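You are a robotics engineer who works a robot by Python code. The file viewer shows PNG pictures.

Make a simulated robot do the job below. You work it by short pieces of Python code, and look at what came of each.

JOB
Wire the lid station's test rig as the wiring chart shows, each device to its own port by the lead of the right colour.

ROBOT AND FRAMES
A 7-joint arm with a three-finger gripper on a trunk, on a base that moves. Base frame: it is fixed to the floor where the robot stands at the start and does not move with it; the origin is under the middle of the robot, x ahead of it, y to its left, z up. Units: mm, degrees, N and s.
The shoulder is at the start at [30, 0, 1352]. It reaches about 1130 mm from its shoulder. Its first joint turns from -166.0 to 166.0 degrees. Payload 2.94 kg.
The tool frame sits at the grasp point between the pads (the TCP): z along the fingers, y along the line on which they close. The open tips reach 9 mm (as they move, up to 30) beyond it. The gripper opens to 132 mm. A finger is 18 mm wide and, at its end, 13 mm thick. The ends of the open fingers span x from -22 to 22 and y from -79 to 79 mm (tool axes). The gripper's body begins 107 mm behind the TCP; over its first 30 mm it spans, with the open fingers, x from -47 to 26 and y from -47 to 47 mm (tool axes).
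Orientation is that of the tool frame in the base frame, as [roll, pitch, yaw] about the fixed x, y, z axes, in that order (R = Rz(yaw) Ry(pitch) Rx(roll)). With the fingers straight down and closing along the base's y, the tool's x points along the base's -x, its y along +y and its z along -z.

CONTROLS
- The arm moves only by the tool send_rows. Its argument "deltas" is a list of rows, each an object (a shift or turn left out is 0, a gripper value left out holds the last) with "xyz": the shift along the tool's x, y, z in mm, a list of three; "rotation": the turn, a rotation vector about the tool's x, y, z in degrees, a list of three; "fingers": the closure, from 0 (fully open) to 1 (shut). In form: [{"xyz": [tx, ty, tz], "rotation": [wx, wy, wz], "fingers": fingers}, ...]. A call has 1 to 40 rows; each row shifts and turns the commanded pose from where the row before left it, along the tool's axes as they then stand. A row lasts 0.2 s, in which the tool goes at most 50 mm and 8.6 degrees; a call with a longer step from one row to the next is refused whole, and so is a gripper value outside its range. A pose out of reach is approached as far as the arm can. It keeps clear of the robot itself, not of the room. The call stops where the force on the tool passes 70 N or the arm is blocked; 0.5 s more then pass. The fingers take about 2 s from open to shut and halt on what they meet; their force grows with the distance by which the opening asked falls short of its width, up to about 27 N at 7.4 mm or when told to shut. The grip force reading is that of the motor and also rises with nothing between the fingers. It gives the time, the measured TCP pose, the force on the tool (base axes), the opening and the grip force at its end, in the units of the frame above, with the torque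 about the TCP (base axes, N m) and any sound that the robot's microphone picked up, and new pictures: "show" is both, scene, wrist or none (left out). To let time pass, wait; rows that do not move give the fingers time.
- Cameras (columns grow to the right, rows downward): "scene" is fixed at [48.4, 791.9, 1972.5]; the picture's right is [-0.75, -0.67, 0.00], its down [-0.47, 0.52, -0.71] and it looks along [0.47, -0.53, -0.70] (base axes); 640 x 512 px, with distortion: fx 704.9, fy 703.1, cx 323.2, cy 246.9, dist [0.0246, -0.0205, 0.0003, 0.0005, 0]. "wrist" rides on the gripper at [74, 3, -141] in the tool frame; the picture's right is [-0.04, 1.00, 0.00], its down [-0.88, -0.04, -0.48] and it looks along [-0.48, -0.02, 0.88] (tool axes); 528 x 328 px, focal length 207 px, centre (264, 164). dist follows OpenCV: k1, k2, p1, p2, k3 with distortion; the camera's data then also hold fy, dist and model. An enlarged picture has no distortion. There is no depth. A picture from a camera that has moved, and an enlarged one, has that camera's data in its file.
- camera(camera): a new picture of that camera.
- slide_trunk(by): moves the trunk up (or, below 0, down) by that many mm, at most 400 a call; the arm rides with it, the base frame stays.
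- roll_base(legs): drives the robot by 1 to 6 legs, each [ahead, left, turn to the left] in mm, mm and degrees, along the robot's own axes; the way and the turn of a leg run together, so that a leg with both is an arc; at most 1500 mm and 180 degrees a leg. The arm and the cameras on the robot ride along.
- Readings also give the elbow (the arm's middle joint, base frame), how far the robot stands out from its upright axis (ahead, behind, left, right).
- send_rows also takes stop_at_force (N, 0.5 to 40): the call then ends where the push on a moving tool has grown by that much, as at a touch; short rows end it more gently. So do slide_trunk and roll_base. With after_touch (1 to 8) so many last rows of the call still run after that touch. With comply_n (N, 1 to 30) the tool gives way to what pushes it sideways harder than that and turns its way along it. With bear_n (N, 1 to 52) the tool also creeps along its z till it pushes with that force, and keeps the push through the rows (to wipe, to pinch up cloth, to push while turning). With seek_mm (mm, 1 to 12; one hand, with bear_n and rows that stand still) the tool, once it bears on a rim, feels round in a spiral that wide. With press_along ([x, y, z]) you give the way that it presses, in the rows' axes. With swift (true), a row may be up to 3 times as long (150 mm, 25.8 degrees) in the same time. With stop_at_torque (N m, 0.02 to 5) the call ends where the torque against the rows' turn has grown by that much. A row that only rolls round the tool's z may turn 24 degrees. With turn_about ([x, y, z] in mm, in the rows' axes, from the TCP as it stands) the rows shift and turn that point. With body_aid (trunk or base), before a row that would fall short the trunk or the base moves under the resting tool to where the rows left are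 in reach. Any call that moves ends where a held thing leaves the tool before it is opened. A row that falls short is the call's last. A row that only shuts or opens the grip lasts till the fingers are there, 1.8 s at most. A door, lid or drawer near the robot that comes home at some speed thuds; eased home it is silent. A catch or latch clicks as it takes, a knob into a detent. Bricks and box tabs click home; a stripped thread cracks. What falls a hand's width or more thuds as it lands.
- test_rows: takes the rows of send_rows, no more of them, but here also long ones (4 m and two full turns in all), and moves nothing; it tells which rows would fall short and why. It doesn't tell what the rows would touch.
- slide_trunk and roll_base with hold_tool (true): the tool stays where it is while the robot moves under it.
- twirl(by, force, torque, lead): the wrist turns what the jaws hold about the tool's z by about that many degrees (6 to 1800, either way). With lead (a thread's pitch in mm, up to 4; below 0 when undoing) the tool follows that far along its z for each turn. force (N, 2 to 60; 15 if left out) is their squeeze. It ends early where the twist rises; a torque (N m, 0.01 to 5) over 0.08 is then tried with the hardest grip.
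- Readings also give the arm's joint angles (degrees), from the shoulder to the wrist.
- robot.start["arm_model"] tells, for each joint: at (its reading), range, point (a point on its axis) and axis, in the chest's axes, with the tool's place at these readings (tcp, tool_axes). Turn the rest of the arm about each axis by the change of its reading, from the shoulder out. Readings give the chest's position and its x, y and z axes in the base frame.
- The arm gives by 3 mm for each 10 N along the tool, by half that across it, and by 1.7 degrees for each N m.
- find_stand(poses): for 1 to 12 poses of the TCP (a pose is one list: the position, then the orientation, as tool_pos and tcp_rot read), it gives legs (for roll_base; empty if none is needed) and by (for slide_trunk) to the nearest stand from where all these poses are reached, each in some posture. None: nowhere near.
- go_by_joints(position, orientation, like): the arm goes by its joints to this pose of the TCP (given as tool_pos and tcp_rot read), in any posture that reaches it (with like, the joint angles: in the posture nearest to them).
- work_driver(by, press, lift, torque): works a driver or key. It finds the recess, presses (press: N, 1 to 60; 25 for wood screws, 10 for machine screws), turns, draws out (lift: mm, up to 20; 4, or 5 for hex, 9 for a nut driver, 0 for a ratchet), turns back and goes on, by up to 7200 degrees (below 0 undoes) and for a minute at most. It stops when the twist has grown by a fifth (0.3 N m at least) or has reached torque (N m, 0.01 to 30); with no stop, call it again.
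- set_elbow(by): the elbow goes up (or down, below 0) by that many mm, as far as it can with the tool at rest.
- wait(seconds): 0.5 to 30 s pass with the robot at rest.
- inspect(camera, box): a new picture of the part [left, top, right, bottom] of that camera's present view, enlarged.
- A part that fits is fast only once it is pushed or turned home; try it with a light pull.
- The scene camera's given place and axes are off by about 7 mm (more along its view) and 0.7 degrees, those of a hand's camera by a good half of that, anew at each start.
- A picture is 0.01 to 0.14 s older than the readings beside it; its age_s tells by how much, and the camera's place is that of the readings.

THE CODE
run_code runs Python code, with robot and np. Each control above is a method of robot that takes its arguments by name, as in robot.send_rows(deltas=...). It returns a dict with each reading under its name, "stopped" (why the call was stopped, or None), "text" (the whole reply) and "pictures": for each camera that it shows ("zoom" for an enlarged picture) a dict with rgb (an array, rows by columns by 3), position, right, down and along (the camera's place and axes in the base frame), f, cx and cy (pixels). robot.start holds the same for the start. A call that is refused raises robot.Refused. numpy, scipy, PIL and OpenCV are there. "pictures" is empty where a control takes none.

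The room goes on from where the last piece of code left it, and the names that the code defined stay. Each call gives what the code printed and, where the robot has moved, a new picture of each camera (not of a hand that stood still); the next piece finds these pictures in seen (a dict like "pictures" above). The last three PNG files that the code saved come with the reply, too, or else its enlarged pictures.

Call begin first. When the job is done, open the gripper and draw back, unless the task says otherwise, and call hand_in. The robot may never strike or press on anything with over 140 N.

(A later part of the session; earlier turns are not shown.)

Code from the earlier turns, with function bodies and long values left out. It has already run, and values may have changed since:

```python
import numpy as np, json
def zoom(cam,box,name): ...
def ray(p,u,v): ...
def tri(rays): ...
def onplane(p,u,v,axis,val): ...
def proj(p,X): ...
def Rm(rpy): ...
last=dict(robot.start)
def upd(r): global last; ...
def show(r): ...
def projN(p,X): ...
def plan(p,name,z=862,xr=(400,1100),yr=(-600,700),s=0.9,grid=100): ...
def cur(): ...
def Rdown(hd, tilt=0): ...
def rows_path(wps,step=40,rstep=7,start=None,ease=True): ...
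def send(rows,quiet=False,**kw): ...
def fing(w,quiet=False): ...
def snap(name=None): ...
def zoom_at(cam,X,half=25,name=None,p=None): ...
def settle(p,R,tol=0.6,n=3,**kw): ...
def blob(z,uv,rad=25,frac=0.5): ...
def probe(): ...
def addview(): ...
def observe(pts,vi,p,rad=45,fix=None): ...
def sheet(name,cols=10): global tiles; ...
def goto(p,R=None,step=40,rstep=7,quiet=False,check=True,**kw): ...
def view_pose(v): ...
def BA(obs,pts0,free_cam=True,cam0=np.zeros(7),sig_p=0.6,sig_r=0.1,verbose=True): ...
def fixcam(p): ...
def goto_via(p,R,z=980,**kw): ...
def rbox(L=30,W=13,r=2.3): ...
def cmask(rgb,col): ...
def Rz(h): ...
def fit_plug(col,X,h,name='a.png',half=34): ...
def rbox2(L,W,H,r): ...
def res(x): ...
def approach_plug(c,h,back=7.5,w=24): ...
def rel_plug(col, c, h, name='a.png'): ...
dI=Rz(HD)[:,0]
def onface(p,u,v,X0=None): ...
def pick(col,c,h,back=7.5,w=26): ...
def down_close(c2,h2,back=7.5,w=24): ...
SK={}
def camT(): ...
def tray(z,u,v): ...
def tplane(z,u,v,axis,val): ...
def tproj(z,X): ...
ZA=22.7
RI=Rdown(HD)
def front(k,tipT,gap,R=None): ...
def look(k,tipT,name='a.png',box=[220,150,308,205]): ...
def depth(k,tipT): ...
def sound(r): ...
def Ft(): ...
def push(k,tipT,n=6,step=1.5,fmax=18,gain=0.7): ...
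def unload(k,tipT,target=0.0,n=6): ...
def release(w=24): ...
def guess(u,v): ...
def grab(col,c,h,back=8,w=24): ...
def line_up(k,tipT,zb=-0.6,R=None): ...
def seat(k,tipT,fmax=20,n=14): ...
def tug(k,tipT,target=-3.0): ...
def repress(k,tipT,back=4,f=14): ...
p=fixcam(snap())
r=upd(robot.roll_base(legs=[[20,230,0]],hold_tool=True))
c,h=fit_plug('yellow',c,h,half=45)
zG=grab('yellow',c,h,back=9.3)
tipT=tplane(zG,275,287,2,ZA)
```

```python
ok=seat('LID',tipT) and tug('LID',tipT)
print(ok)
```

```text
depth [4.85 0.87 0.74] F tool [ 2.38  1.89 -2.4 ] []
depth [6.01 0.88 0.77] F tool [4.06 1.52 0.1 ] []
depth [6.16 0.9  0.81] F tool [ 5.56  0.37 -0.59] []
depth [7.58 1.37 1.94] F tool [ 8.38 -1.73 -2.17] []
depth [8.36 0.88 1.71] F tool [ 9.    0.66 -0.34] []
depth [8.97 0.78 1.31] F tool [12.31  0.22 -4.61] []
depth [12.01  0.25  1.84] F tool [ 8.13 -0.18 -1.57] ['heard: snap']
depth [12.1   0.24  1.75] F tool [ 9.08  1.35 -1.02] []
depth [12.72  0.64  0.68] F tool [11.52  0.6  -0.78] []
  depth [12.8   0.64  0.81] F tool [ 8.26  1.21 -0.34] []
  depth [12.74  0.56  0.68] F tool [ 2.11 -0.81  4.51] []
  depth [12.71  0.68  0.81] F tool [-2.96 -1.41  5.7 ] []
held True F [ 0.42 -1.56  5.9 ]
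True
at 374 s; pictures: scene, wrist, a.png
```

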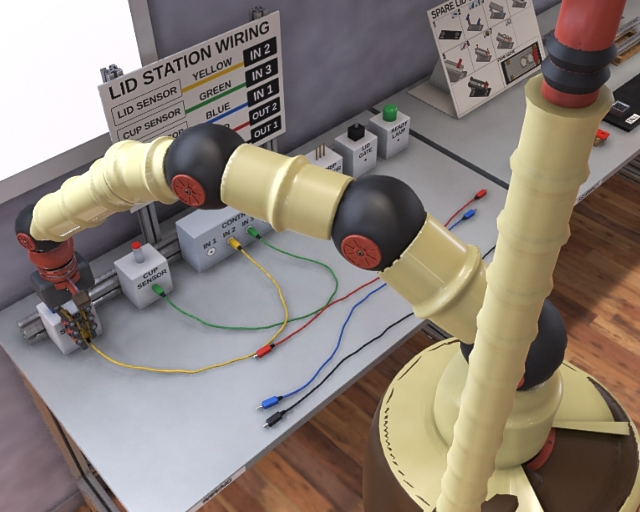

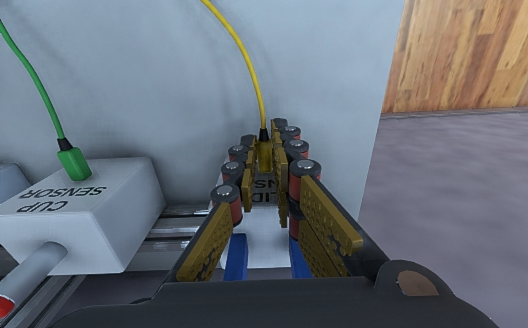

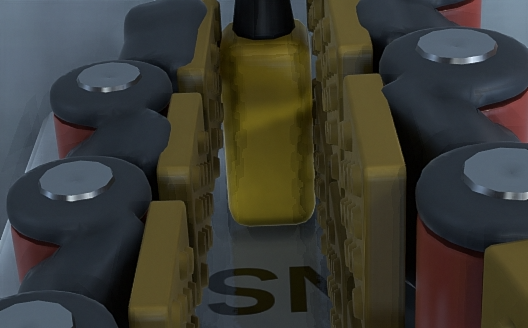

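```python
def press(k,tipT,f=15):
    for i in range(8):
        F=Ft()
        if F[0]>f-1: break
        send([{'xyz':[-float(np.clip((f-F[0])*0.25,1,2.5)),float(F[1]*0.08),float(F[2]*0.15)]},{},{},{}],quiet=True)
        print('depth',depth(k,tipT),'F tool',Ft(),sound(last))
press('LID',tipT)
zoom('wrist',[220,135,308,190],'b.png')
unload('LID',tipT,n=6)
release()
fing(40)
goto([760,300,985],Rdown(50))
zoom_at('scene',SK['LID']-20*dI,42,'c.png')
X=guess(264,350);print(X)
goto([X[0],X[1]-8,975],Rdown(85))
goto([X[0],X[1]-8,925],Rdown(85));send([{}],quiet=True)
c,h=fit_plug('red',X,85,half=45)
```

```text
depth [12.73  0.66  0.78] F tool [ 4.34 -1.73  2.02] []
depth [12.78  0.77  0.81] F tool [13.74 -2.45 -2.6 ] []
depth [12.77  0.71  0.72] F tool [15.71 -0.91 -2.31] []
  depth [12.71  0.74  0.68] F tool [12.57 -1.01 -0.37] []
  depth [12.77  0.73  0.84] F tool [ 6.18 -2.6   0.92] []
  depth [12.81  0.73  0.81] F tool [ 3.77 -0.46  2.91] []
  depth [12.76  0.62  0.87] F tool [-0.26  1.43  2.9 ] []
  depth [12.8   0.68  0.84] F tool [0.39 0.87 1.6 ] []
  depth [12.8   0.68  0.84] F tool [0.23 1.38 0.7 ] []
t 385.9 pos [917.6, 473.4, 984.5] rot [179.9, 0.3, 174.7] F [0.1, -0.5, 0.4] T [0.0, 0.0, 0.03] w 23.7 ff 0.0 stop None
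t 386.7 pos [920.1, 473.8, 984.9] rot [180.0, 0.2, 174.7] F [0.4, 0.3, 0.1] T [-0.01, 0.0, 0.0] w 40.1 ff 0.2 stop None
t 388.7 pos [756.6, 297.8, 984.6] rot [179.9, 0.5, -130.0] F [-0.8, 1.2, 0.4] T [-0.02, -0.04, 0.01] w 40.1 ff 0.0 stop None
[692.21 242.68]
t 390.4 pos [693.2, 235.6, 976.4] rot [179.8, 0.1, -95.2] F [-0.4, 1.0, -0.1] T [0.03, 0.03, 0.0] w 40.1 ff 0.0 stop None
t 391.2 pos [694.5, 234.9, 923.8] rot [179.9, -0.3, -95.2] F [0.1, -0.4, -0.7] T [-0.05, 0.0, 0.01] w 40.1 ff 0.1 stop None
red centre [689.19 248.88 858.  ] heading 79.0 grow px -3.1 rms 1.39
at 392 s; pictures: scene, wrist, b.png, c.png, a.png
```

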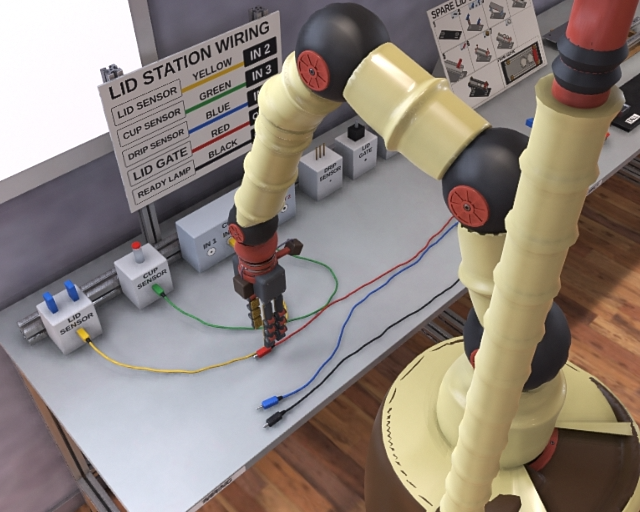

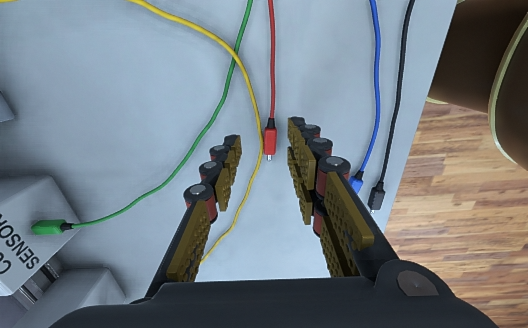

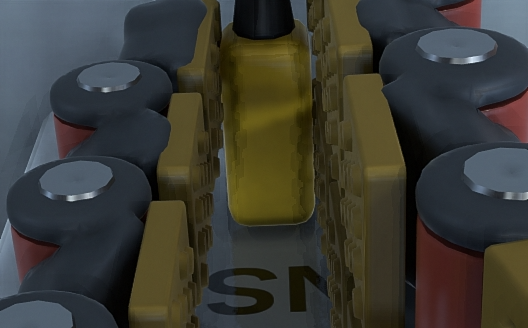

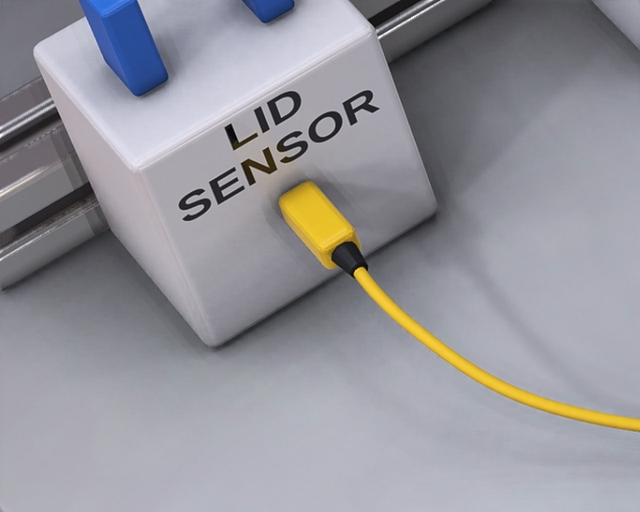

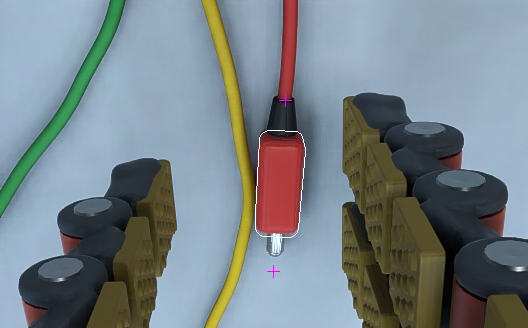

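```python
c2,h2=pick('red',c,h,back=3)
q,Q=cur(); t=Q.T@(c2-q);print(t)
send([{'xyz':[float(t[0]+3),float(t[1]),0]}],quiet=True)
r=send([{'xyz':[0,0,float((q[2]-885)/8)]}]*8,stop_at_force=2)
fing(5);send([{}])
zoom('wrist',[208,110,318,178],'b.png')
zoom_at('scene',cur()[0]+[0,0,-10],42,'c.png')
```

```text
red centre [689.06 249.27 858.  ] heading 79.9 grow px -3.7 rms 1.83
[-2.65 -1.   39.59]
t 396.4 pos [688.9, 246.0, 883.6] rot [-180.0, -0.4, -100.9] F [0.2, -0.1, 0.1] T [0.02, 0.01, -0.06] w 25.8 ff 0.1 stop None
t 397.6 pos [688.5, 245.5, 884.0] rot [-179.8, 0.0, -100.9] F [-0.3, -0.9, 2.2] T [0.01, 0.04, 0.01] w 13.3 ff 21.0 stop None
t 397.9 pos [688.6, 245.6, 884.0] rot [-179.8, -0.1, -100.8] F [0.7, -0.3, 2.3] T [0.0, 0.01, -0.01] w 13.3 ff 21.4 stop None
at 398 s; pictures: scene, wrist, a.png, b.png, c.png
```

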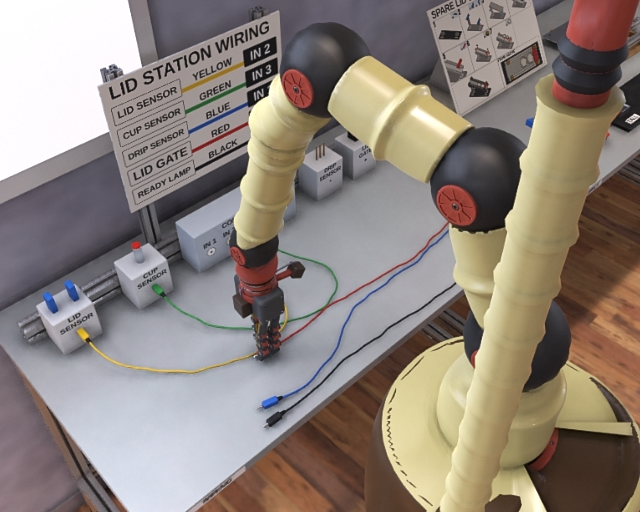

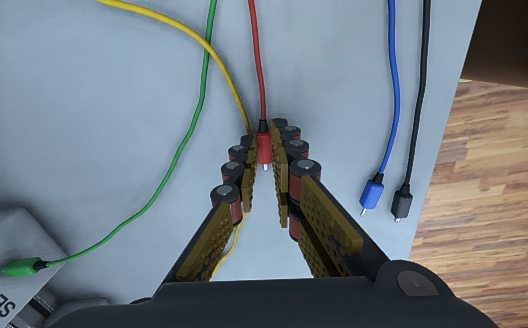

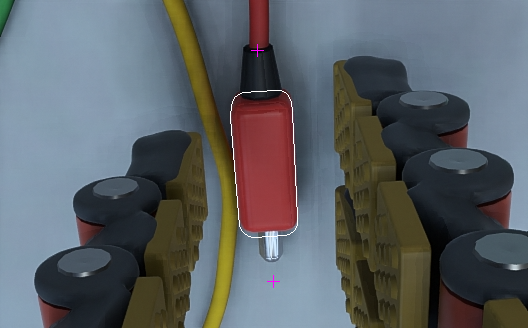

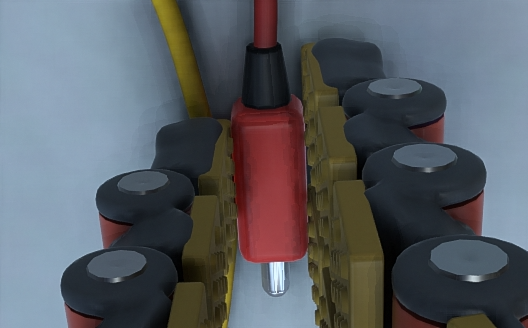

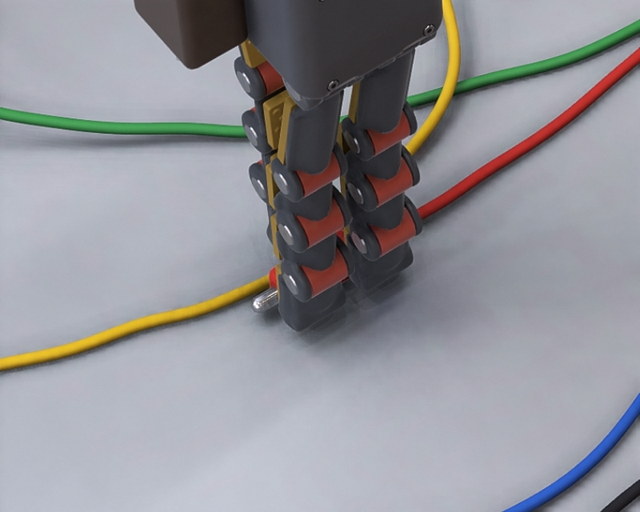

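```python
send([{'xyz':[0,0,-6]}]*2+[{'xyz':[0,8,0]}]*2+[{}])
zoom('wrist',[188,100,338,193],'b.png')
```

```text
t 399.4 pos [672.8, 248.5, 895.9] rot [-179.8, 0.0, -100.9] F [0.2, 0.5, -0.2] T [0.01, 0.05, 0.01] w 13.3 ff 21.0 stop None
at 399 s; pictures: scene, wrist, b.png
```

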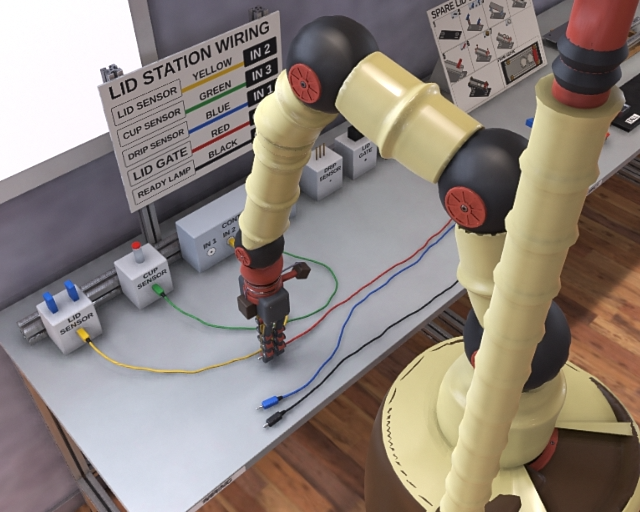

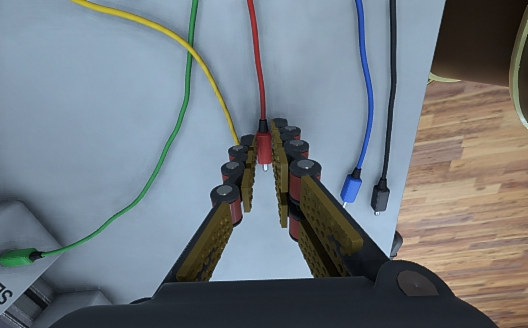

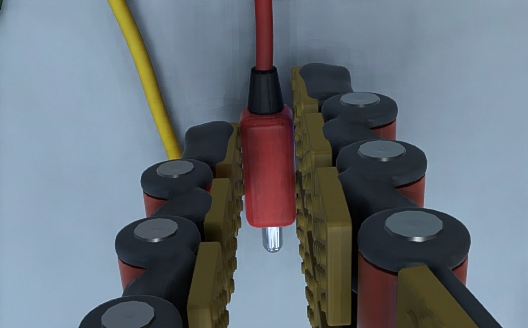

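```python
goto([650,244,890],Rdown(90),step=10)
r=send([{'xyz':[0,0,1]}]*9,stop_at_force=2.0)
fing(26)
send([{'xyz':[0,0,-13]}]*3+[{}])
fing(40)
c,h=fit_plug('red',[650,247],90,half=45)
zG=grab('red',c,h,back=9.3)
```

```text
t 400.4 pos [648.7, 245.0, 890.8] rot [179.8, 0.0, -89.9] F [-0.5, 0.0, 0.2] T [0.04, 0.03, 0.0] w 13.3 ff 21.3 stop None
t 402.6 pos [649.7, 244.2, 885.7] rot [179.8, 0.0, -89.9] F [-0.5, -0.1, 2.2] T [-0.02, 0.01, 0.0] w 13.3 ff 21.9 stop stopped in row 8: the force on the tool changed by as much as was asked; the commanded pose now lies on the row's line, as far along as the tool got
t 403.4 pos [649.2, 244.5, 883.3] rot [179.7, -0.1, -89.9] F [-0.7, -0.4, -0.6] T [0.0, 0.05, 0.02] w 26.5 ff 0.0 stop None
t 404.5 pos [649.6, 246.4, 923.5] rot [179.7, -0.1, -89.9] F [-0.1, 1.2, 0.1] T [0.0, 0.03, 0.01] w 26.5 ff 0.0 stop None
t 405.5 pos [649.1, 246.0, 923.0] rot [179.7, -0.1, -89.8] F [-0.1, -0.1, -0.6] T [-0.01, -0.01, 0.01] w 40.6 ff 0.1 stop None
red centre [648.05 249.15 858.  ] heading 90.0 grow px -2.8 rms 1.29
red centre [648.   248.98 858.  ] heading 90.6 grow px -4.5 rms 2.0
rel [-10.38  -0.01  38.85] dh 0.3965130064469804
t 410.9 pos [648.0, 240.6, 878.9] rot [179.9, 0.1, -89.8] F [0.2, 0.4, 1.9] T [-0.03, 0.01, -0.02] w 25.8 ff 0.1 stop stopped in row 11: the force on the tool changed by as much as was asked; the commanded pose now lies on the row's line, as far along as the tool got
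t 412.9 pos [648.3, 240.2, 881.3] rot [179.9, 0.1, -89.3] F [-0.6, -0.2, 0.4] T [0.0, -0.01, -0.04] w 13.0 ff 26.9 stop None
t 414.0 pos [648.5, 239.1, 911.3] rot [179.8, 0.1, -89.3] F [-0.3, -0.2, 0.1] T [0.01, 0.01, -0.02] w 13.0 ff 26.7 stop None
at 414 s; pictures: scene, wrist, a.png, b.png, c.png
```

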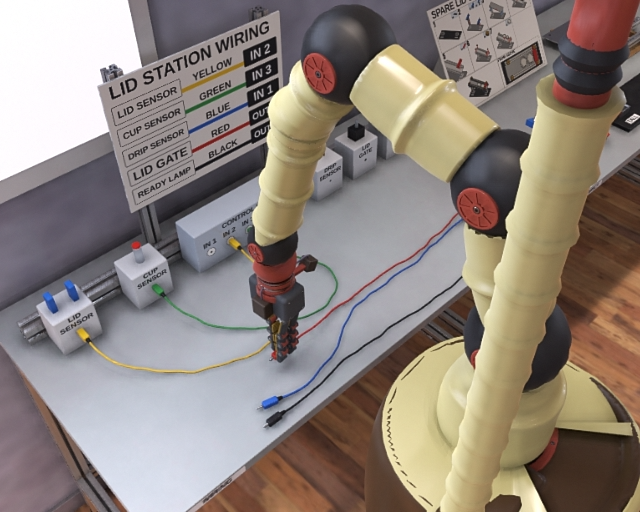

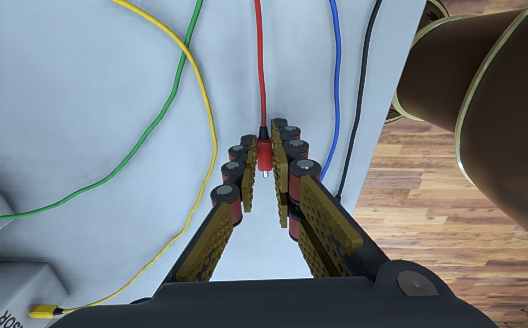

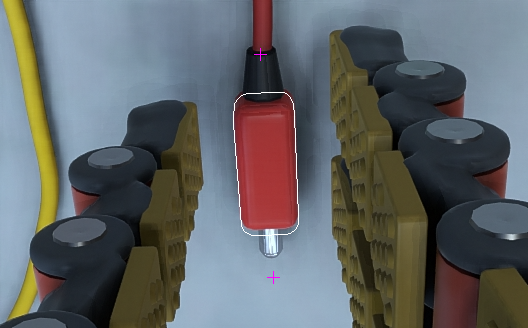

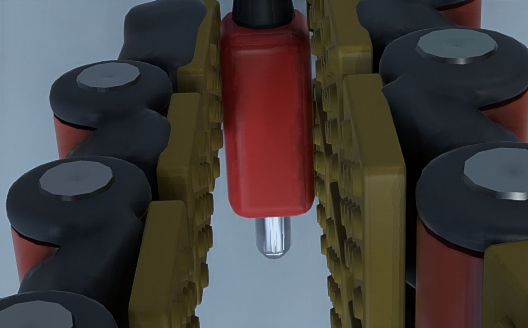

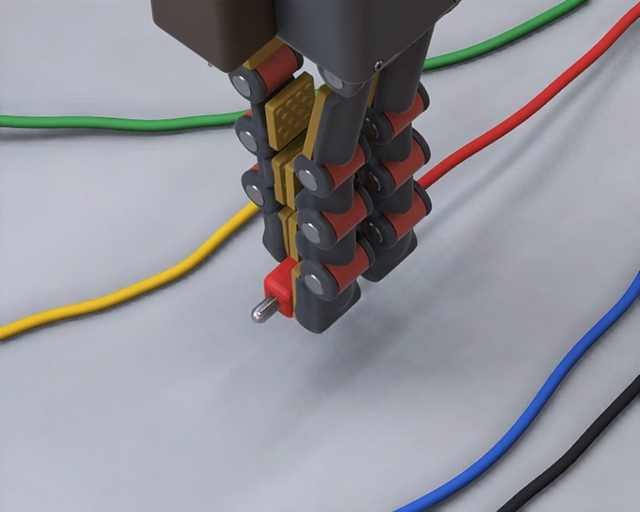

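```python
tipT=tplane(zG,274,255,2,ZA);print(tipT)
send(rows_path([([680,200,1000],Rdown(80)),([780,150,1010],Rdown(45)),([840,90,985],Rdown(-5)),([855,0,965],Rdown(-45)),([855,-50,945],Rdown(-40))],step=20,rstep=5))
goto(front('OUT2',tipT,25),RI,step=10)
send([{}]*2)
line_up('OUT2',tipT,zb=-1.2)
```

```text
[-31.28  -0.29  22.7 ]
t 422.2 pos [853.0, -50.2, 945.7] rot [179.9, 0.5, 139.9] F [0.3, 1.2, 0.4] T [0.04, -0.04, 0.0] w 13.0 ff 26.8 stop None
t 423.6 pos [865.5, -48.0, 916.9] rot [179.6, 0.0, 174.7] F [-0.4, 0.4, -0.3] T [0.0, 0.0, 0.0] w 13.0 ff 26.9 stop None
t 424.0 pos [865.3, -48.0, 916.8] rot [179.6, 0.0, 174.6] F [0.0, -0.8, -0.2] T [0.0, 0.01, 0.02] w 13.0 ff 26.6 stop None
hole-tip by face [-8.37  0.57  1.5 ] by height [-7.33  0.59 -0.03] hole world [-0.    0.16 -1.53]
hole-tip by face [-3.92 -0.06  0.39] by height [-4.46 -0.07  1.22] hole world [0.01 0.28 0.82]
t 429.4 pos [892.0, -50.0, 919.4] rot [180.0, -0.8, 174.3] F [-2.3, -0.9, -0.5] T [-0.03, 0.06, -0.03] w 12.8 ff 26.7 stop stopped in row 9: the force on the tool changed by as much as was asked; the commanded pose now lies on the row's line, as far along as the tool got
depth [1.92 0.2  0.94] F [ 2.19 -1.12  0.53]
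at 429 s; pictures: scene, wrist, a.png, b.png
```

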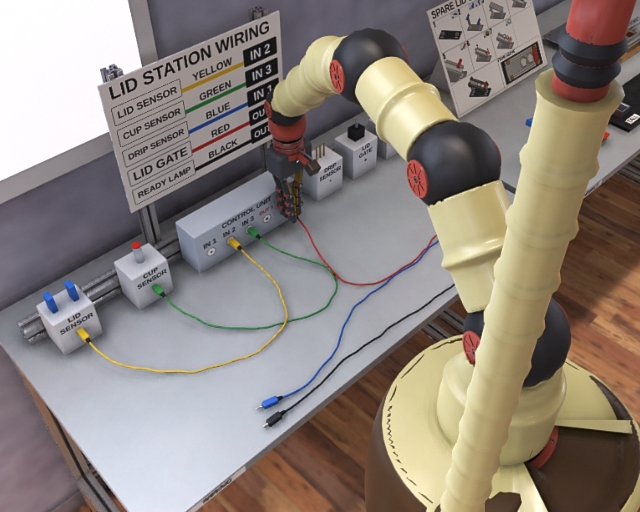

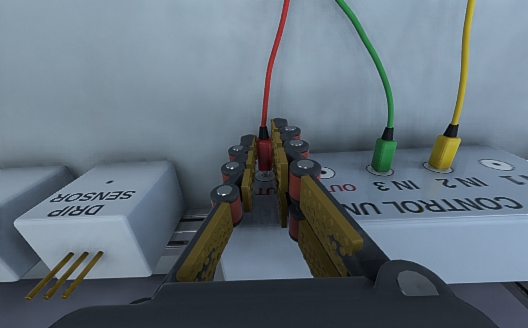

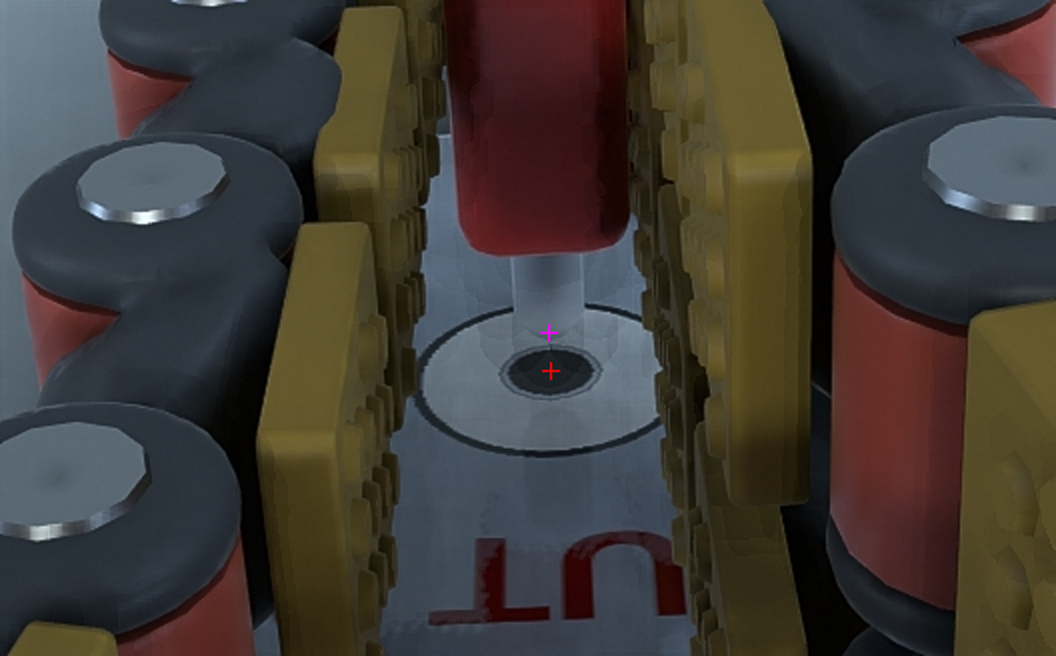

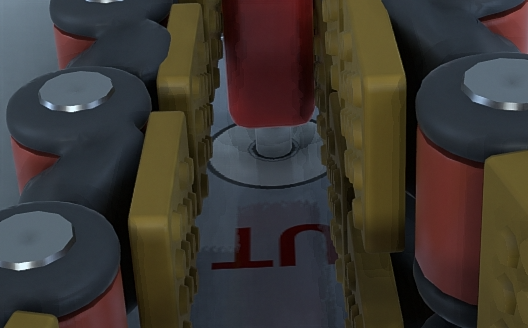

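```python
sn=seat('OUT2',tipT);print(sn)
if sn:
    press('OUT2',tipT)
    zoom('wrist',[220,135,308,190],'a.png')
```

```text
depth [1.93 0.23 0.94] F tool [ 3.67  1.36 -1.74] []
depth [1.89 0.23 0.88] F tool [ 5.18  0.21 -2.22] []
depth [ 3.06 -0.95 -0.47] F tool [ 6.55 -1.35 -3.19] []
depth [3.78 0.12 0.12] F tool [ 8.35  0.7  -1.92] []
depth [ 4.53 -0.1  -0.49] F tool [11.46  0.6  -1.92] []
depth [8.33 0.77 0.22] F tool [ 7.59  0.25 -1.34] ['heard: snap']
depth [8.71 0.87 0.16] F tool [ 8.24 -0.81  0.81] []
depth [8.54 0.78 0.73] F tool [12.39 -0.57  0.71] []
True
depth [8.57 0.88 0.78] F tool [14.8  -1.18 -2.77] []
at 438 s; pictures: scene, wrist, a.png
```

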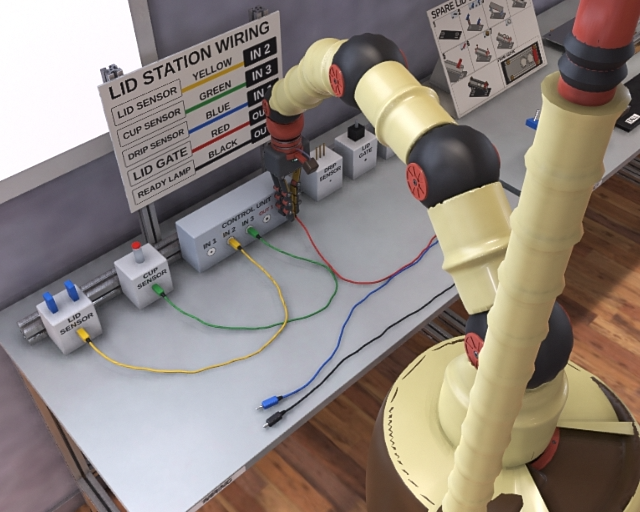

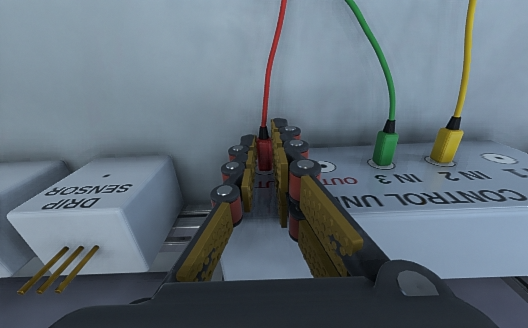

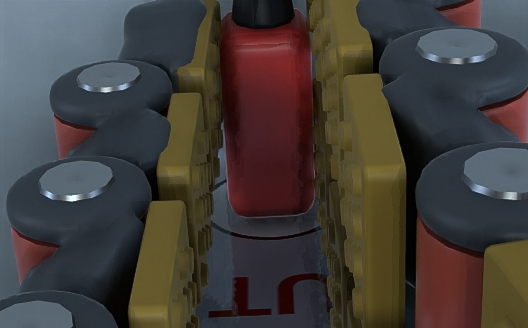

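```python
ok=tug('OUT2',tipT)
unload('OUT2',tipT,n=4)
release()
fing(40)
goto([740,-60,1000],Rdown(-40))
r=upd(robot.roll_base(legs=[[-25,-350,0]],hold_tool=True));show(r);print(r['robot x, y, heading'])
zoom_at('wrist',[630,-160,855],80,'c.png')
goto([632,-430,975],Rdown(-90))
goto([632,-430,925],Rdown(-90));send([{}],quiet=True)
c,h=fit_plug('red',[632,-440],-90,half=45)
```

```text
depth [8.58 0.78 0.78] F tool [10.8  -0.32  1.17] []
  depth [8.47 0.81 0.78] F tool [ 5.86  0.24 -0.31] []
  depth [8.51 0.76 0.74] F tool [-3.6  -0.17  4.85] []
held True F [-0.15  0.39  5.6 ]
  depth [8.47 0.76 0.78] F tool [2.03 0.69 2.83] []
  depth [8.52 0.71 0.74] F tool [2.05 2.61 0.64] []
  depth [8.48 0.73 0.75] F tool [-3.85 -0.93  3.86] []
  depth [8.48 0.73 0.75] F tool [-1.38 -2.68  1.09] []
t 449.4 pos [872.4, -47.8, 984.7] rot [-179.9, -0.6, 174.4] F [0.2, -0.3, -0.1] T [0.04, 0.02, 0.0] w 23.7 ff 0.1 stop None
t 450.2 pos [872.3, -48.1, 985.1] rot [179.9, -0.8, 174.2] F [0.4, 0.1, 0.1] T [-0.01, -0.02, 0.01] w 39.8 ff 0.1 stop None
t 452.3 pos [739.9, -59.7, 999.1] rot [-180.0, 0.3, 140.4] F [0.4, 0.7, -0.2] T [0.02, -0.02, -0.04] w 39.8 ff 0.0 stop None
t 460.1 pos [738.9, -57.2, 999.5] rot [-179.8, 0.4, 140.4] F [0.5, -0.2, 0.2] T [0.03, 0.01, -0.05] w 39.8 ff 0.1 stop None
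[164.8, -116.4, -0.2]
t 463.1 pos [632.4, -433.0, 972.6] rot [180.0, -0.1, 90.2] F [0.2, -0.8, -0.2] T [0.03, 0.01, 0.01] w 39.8 ff 0.0 stop None
t 464.5 pos [633.1, -429.3, 925.8] rot [-180.0, 0.0, 89.7] F [0.8, -0.3, 0.1] T [0.01, 0.01, 0.01] w 39.8 ff 0.0 stop None
red centre [ 628.37 -440.65  858.  ] heading -94.6 grow px -2.7 rms 1.31
at 465 s; pictures: scene, wrist, c.png, a.png
```

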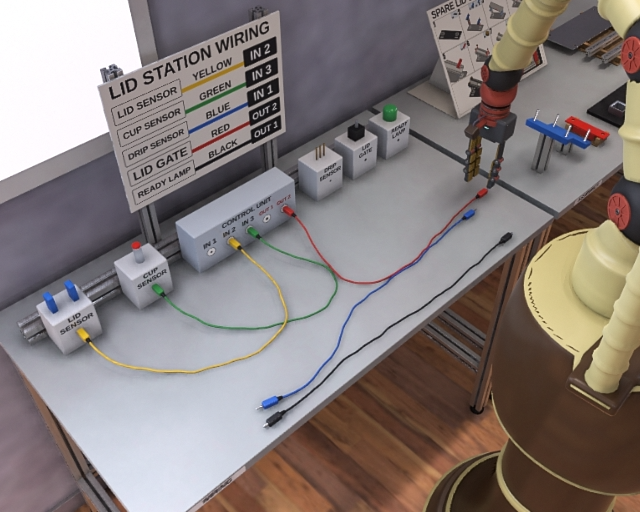

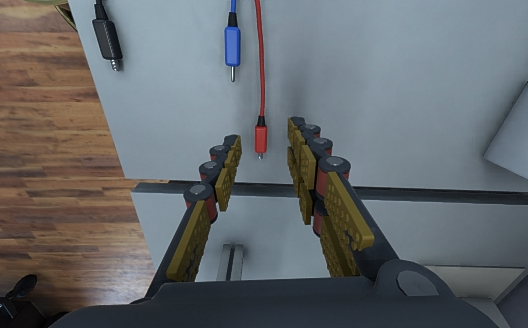

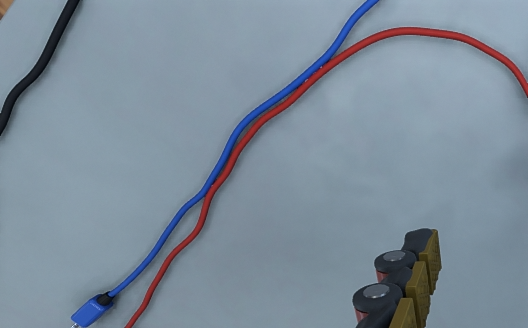

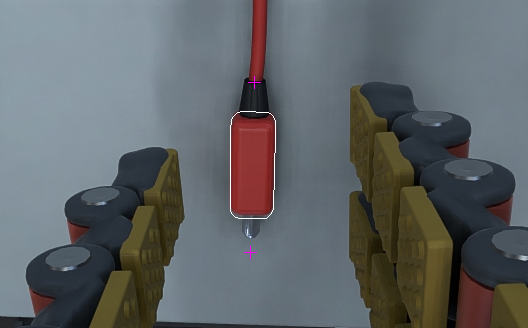

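```python
zG=grab('red',c,h,back=9.5)
```

```text
red centre [ 627.69 -440.97  858.  ] heading -94.3 grow px -4.1 rms 1.93
rel [-10.07  -1.32  37.58] dh 0.291633117359936
t 471.5 pos [629.6, -431.7, 879.4] rot [-179.8, 0.0, 86.0] F [0.7, 0.5, -0.8] T [0.02, -0.04, -0.01] w 26.1 ff 0.0 stop stopped in row 10: the force on the tool changed by as much as was asked; the commanded pose now lies on the row's line, as far along as the tool got
t 473.7 pos [629.0, -433.0, 881.0] rot [-179.8, -0.1, 86.0] F [0.2, -0.3, 0.4] T [-0.02, 0.02, -0.01] w 13.2 ff 27.3 stop None
t 474.7 pos [628.9, -432.3, 911.5] rot [-179.7, -0.1, 86.0] F [0.6, -0.4, 0.1] T [0.0, 0.02, -0.01] w 13.2 ff 27.0 stop None
at 475 s; pictures: scene, wrist, a.png, b.png, c.png
```

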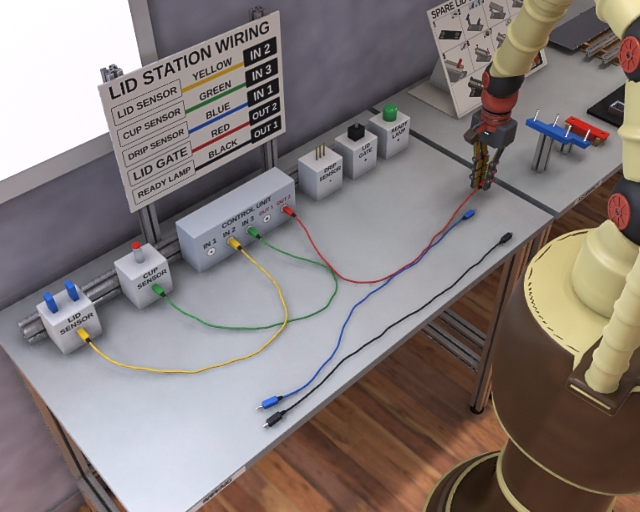

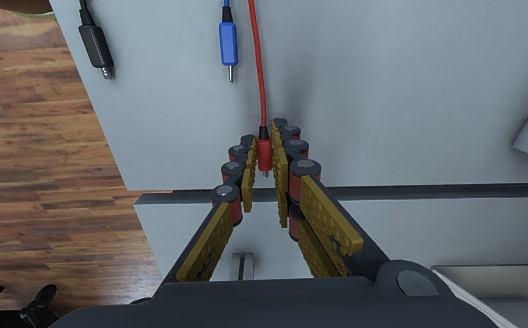

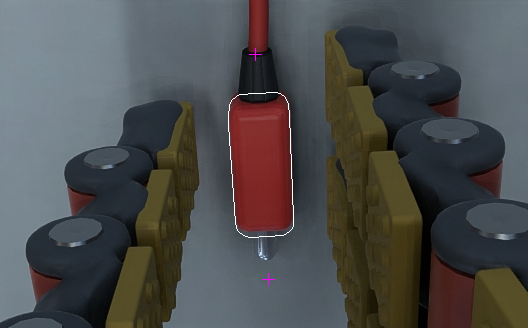

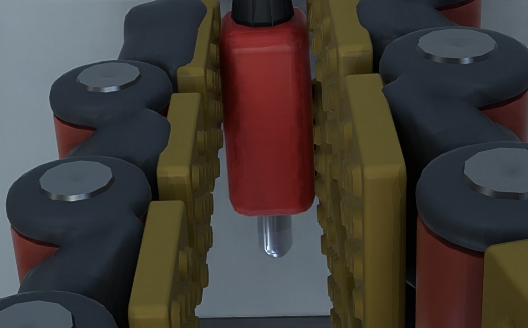

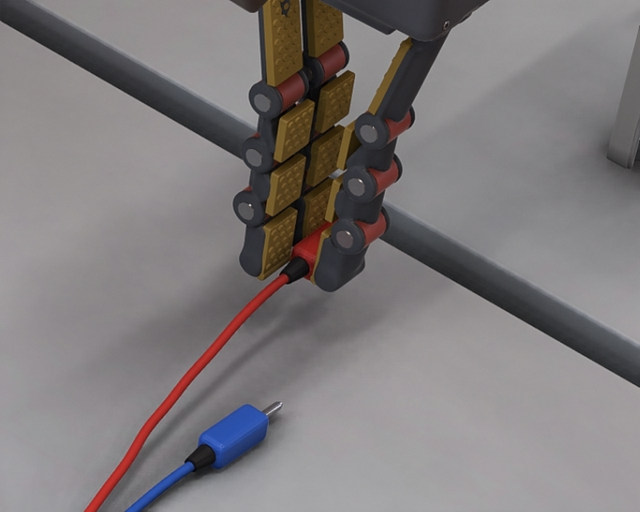

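```python
tipT=tplane(zG,276,254,2,ZA);print(tipT)
send(rows_path([([720,-445,935],Rdown(-60)),([805,-430,935],Rdown(-20)),([825,-330,930],Rdown(25))],step=18,rstep=5))
goto(front('GATE',tipT,25),RI,step=10)
send([{}]*2)
line_up('GATE',tipT,zb=-1.0)
```

```text
[-31.11   0.03  22.7 ]
t 480.7 pos [823.6, -330.1, 930.8] rot [180.0, 0.3, -155.4] F [0.8, 0.4, 0.0] T [-0.04, 0.0, 0.03] w 13.2 ff 27.2 stop None
t 482.2 pos [841.2, -312.4, 917.0] rot [-179.9, -0.1, 174.7] F [0.1, -0.4, 0.1] T [-0.01, 0.01, 0.02] w 13.2 ff 26.7 stop None
t 482.6 pos [841.2, -312.3, 916.9] rot [-179.9, -0.1, 174.7] F [-0.4, -0.4, -1.4] T [-0.04, 0.0, 0.0] w 13.2 ff 26.8 stop None
hole-tip by face [-8.17  0.16  1.01] by height [-7.79  0.17  0.44] hole world [-0.06 -0.42 -0.57]
hole-tip by face [-3.96 -0.05  1.51] by height [-3.28 -0.03  0.46] hole world [-0.05 -0.31 -1.05]
t 488.1 pos [867.9, -314.5, 918.6] rot [-179.9, -0.7, 174.8] F [-1.7, -0.8, 0.6] T [0.0, 0.05, -0.01] w 13.2 ff 27.0 stop stopped in row 10: the force on the tool changed by as much as was asked; the commanded pose now lies on the row's line, as far along as the tool got
depth [2.92 0.75 0.19] F [ 1.63 -0.95 -0.58]
at 488 s; pictures: scene, wrist, a.png, b.png
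```

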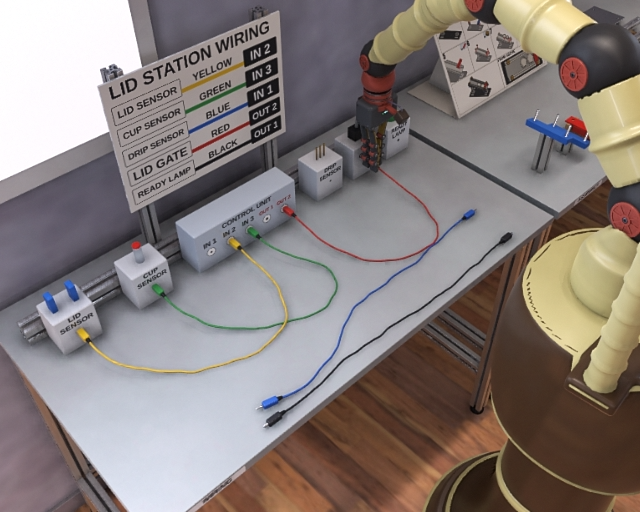

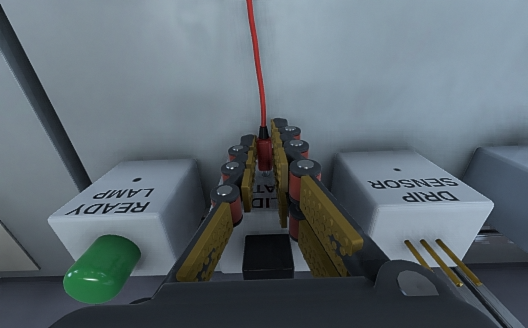

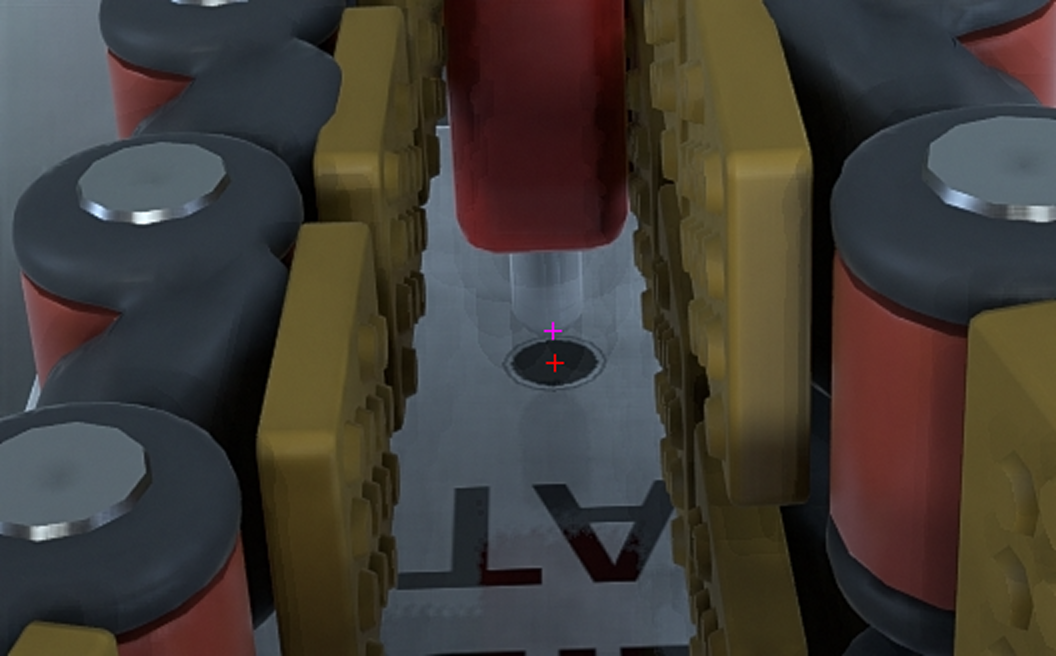

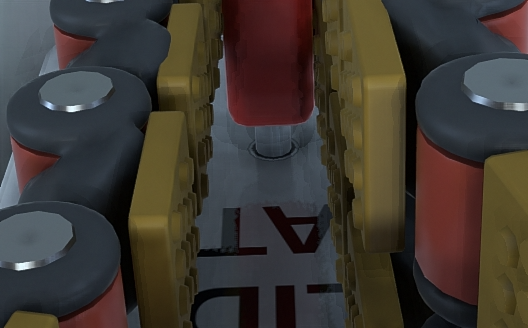

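```python
sn=seat('GATE',tipT);print(sn)
if sn:
    t2,za,zb=repress('GATE',tipT,back=3,f=15)
```

```text
depth [2.94 0.64 0.29] F tool [3.04 1.44 0.04] []
depth [ 2.4  -0.1   1.09] F tool [ 7.05 -0.24 -3.71] []
depth [ 4.09  0.88 -0.17] F tool [ 8.56 -2.4  -2.34] []
depth [ 4.45  0.95 -0.12] F tool [ 7.66  0.21 -0.45] []
depth [ 5.34 -0.37  1.03] F tool [11.02  1.31 -2.57] []
depth [6.2  0.42 1.28] F tool [ 8.45 -0.88  0.36] ['heard: snap']
depth [ 8.49 -0.27 -0.12] F tool [ 9.46 -0.06 -1.32] []
depth [ 8.55 -0.26 -0.17] F tool [13.21 -0.9  -1.42] []
True
  depth [ 8.59 -0.36 -0.12] F tool [ 7.44 -0.69  1.34] []
  depth [ 8.56 -0.32 -0.11] F tool [ 3.54 -0.54  1.46] []
  depth [ 8.51 -0.33 -0.16] F tool [3.42 1.29 1.05] []
  depth [ 8.55 -0.32 -0.11] F tool [2.   0.42 3.42] []
regripped 13.1 [ 8.58 -1.69  2.43] [0.65 0.55 0.7 ]
depth [ 8.52 -1.58  2.3 ] F tool [ 6.14  0.05 -0.71] []
depth [ 8.58 -1.63  2.34] F tool [ 8.03  0.77 -1.88] []
depth [ 8.63 -1.62  2.28] F tool [12.08 -0.63 -4.59] []
depth [ 8.59 -1.62  2.32] F tool [13.45 -0.06 -4.64] []
depth [ 8.56 -1.57  2.25] F tool [16.67 -1.15 -4.19] []
at 507 s; pictures: scene, wrist, a.png, b.png, c.png
```

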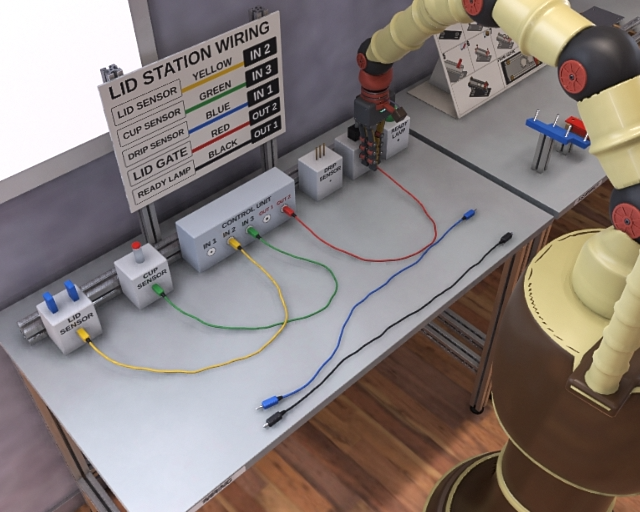

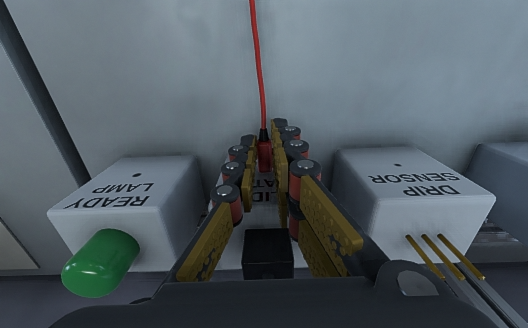

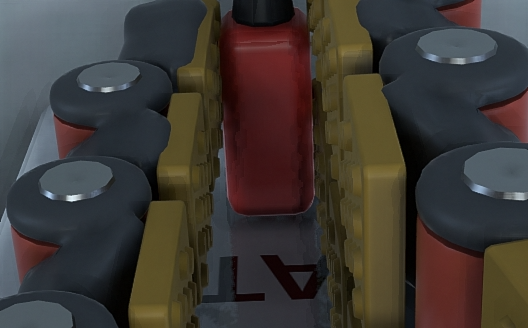

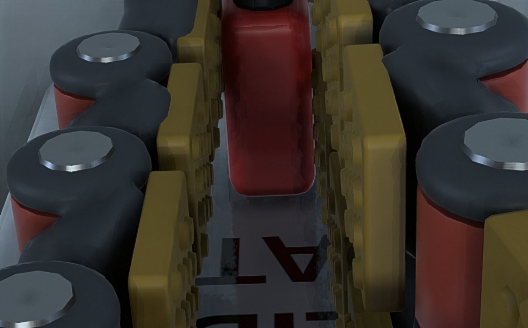

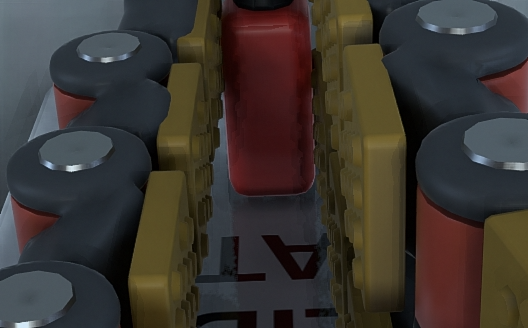

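```python
ok=tug('GATE',t2)
unload('GATE',t2,n=4)
release()
fing(40)
goto([612,-342,975],Rdown(-93))
zoom_at('scene',SK['GATE']-20*dI,35,'d.png')
goto([612,-342,925],Rdown(-93));send([{}],quiet=True)
c,h=fit_plug('blue',[608,-350],-95,half=45)
zG=grab('blue',c,h,back=9.8)
```

```text
depth [ 8.56 -1.57  2.25] F tool [12.05 -1.12 -0.1 ] []
  depth [ 8.67 -1.56  2.34] F tool [6.85 0.18 0.01] []
  depth [ 8.56 -1.58  2.26] F tool [0.34 1.98 2.8 ] []
  depth [ 8.56 -1.58  2.26] F tool [-4.09  1.08  5.85] []
held True F [0.62 0.77 4.6 ]
  depth [ 8.55 -1.58  2.36] F tool [ 1.25 -0.62 -0.08] []
  depth [ 8.6  -1.68  2.42] F tool [0.09 1.1  0.9 ] []
t 517.9 pos [844.5, -313.9, 988.1] rot [180.0, -0.3, 175.0] F [-0.5, 0.0, 0.3] T [0.01, 0.02, 0.0] w 23.9 ff 0.0 stop None
t 519.7 pos [845.7, -313.0, 989.4] rot [179.8, -0.5, 174.9] F [0.7, 0.7, -0.3] T [0.0, -0.02, 0.01] w 39.8 ff 0.1 stop None
t 522.7 pos [610.2, -341.5, 973.0] rot [179.9, 0.4, 86.8] F [0.0, 0.5, 1.0] T [0.0, 0.02, -0.02] w 39.8 ff 0.0 stop None
t 523.5 pos [612.9, -341.4, 925.5] rot [-179.9, -0.3, 86.9] F [0.4, 0.6, 0.0] T [-0.06, -0.01, -0.01] w 39.8 ff 0.0 stop None
blue centre [ 608.5 -353.5  858. ] heading -96.4 grow px -2.4 rms 1.31
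blue centre [ 608.56 -353.75  858.  ] heading -96.3 grow px -3.8 rms 2.06
rel [-9.15 -1.31 37.71] dh -0.2762109044265628
t 529.5 pos [608.3, -342.8, 880.3] rot [179.9, 0.0, 83.4] F [-0.7, -0.3, 0.1] T [-0.03, 0.02, -0.01] w 26.2 ff 0.0 stop stopped in row 11: the force on the tool changed by as much as was asked; the commanded pose now lies on the row's line, as far along as the tool got
t 531.5 pos [608.4, -344.4, 880.1] rot [179.9, 0.0, 83.4] F [-1.0, 0.0, 0.8] T [-0.02, 0.03, 0.01] w 13.2 ff 26.7 stop None
t 532.5 pos [608.4, -344.6, 911.7] rot [179.9, 0.0, 83.4] F [0.1, -0.1, -0.5] T [0.0, -0.03, -0.02] w 13.2 ff 26.7 stop None
at 533 s; pictures: scene, wrist, a.png, b.png, c.png
```

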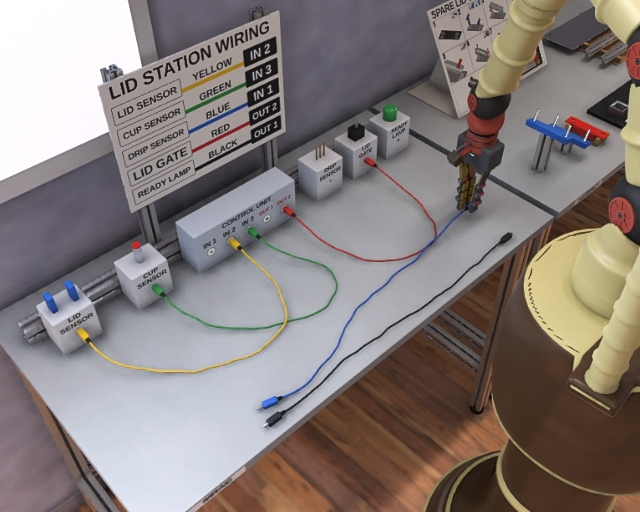

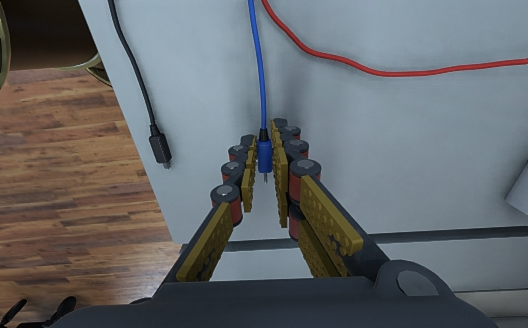

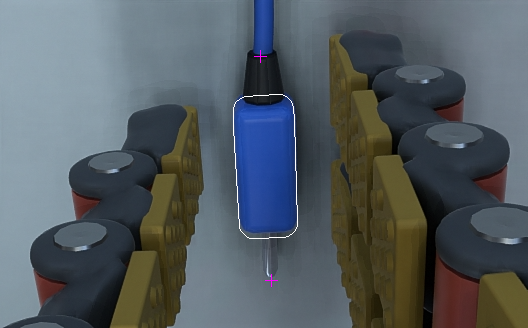

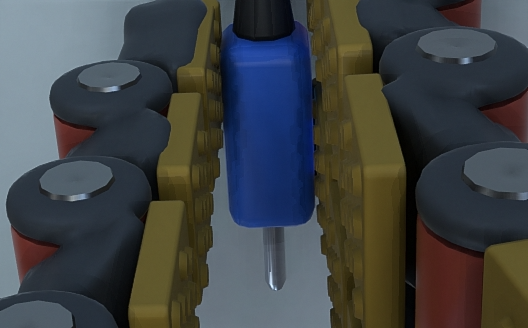

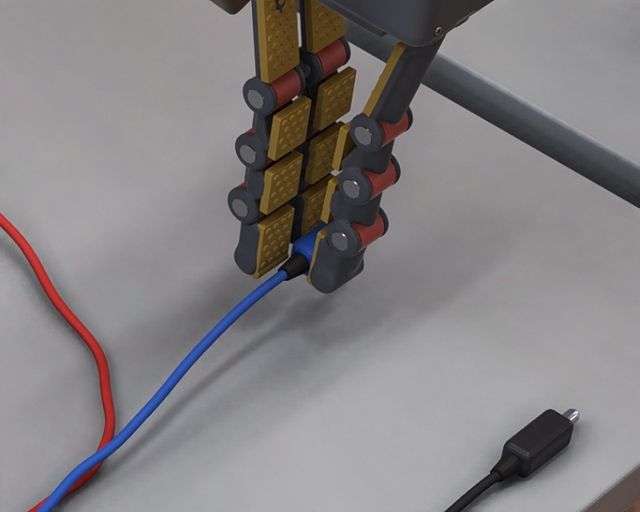

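```python
tipT=tplane(zG,276,289,2,ZA);print(tipT)
send(rows_path([([630,-290,1020],Rdown(-85)),([730,-210,1060],Rdown(-50)),([815,-190,990],Rdown(-15))],step=20,rstep=5))
goto(front('DRIP',tipT,25),RI,step=12)
send([{}]*2)
line_up('DRIP',tipT,zb=-1.2)
```

```text
[-37.62  -0.25  22.7 ]
t 538.0 pos [814.4, -187.1, 989.0] rot [-180.0, 0.0, 164.8] F [0.0, 0.3, 0.0] T [0.03, -0.02, 0.01] w 13.2 ff 27.0 stop None
t 540.0 pos [847.1, -193.7, 919.0] rot [-179.8, 0.2, 174.8] F [-0.4, -0.2, 0.1] T [-0.01, 0.0, 0.03] w 13.2 ff 26.8 stop None
t 540.4 pos [847.5, -194.0, 918.7] rot [-179.8, 0.2, 174.8] F [-0.9, 1.2, 0.6] T [-0.01, 0.02, -0.03] w 13.2 ff 26.8 stop None
hole-tip by face [-10.23   0.29   0.27] by height [-9.8   0.3  -0.33] hole world [-0.01  0.09 -0.6 ]
hole-tip by face [-2.7  -0.49  0.79] by height [-2.73 -0.49  0.84] hole world [-0.03 -0.13  0.04]
t 545.8 pos [875.0, -195.8, 918.9] rot [-179.8, 0.1, 174.8] F [-2.5, 0.7, 2.1] T [0.03, 0.0, 0.0] w 13.2 ff 26.9 stop None
depth [ 5.55 -0.26  0.94] F [ 2.55  0.46 -2.11]
at 546 s; pictures: scene, wrist, a.png, b.png
```

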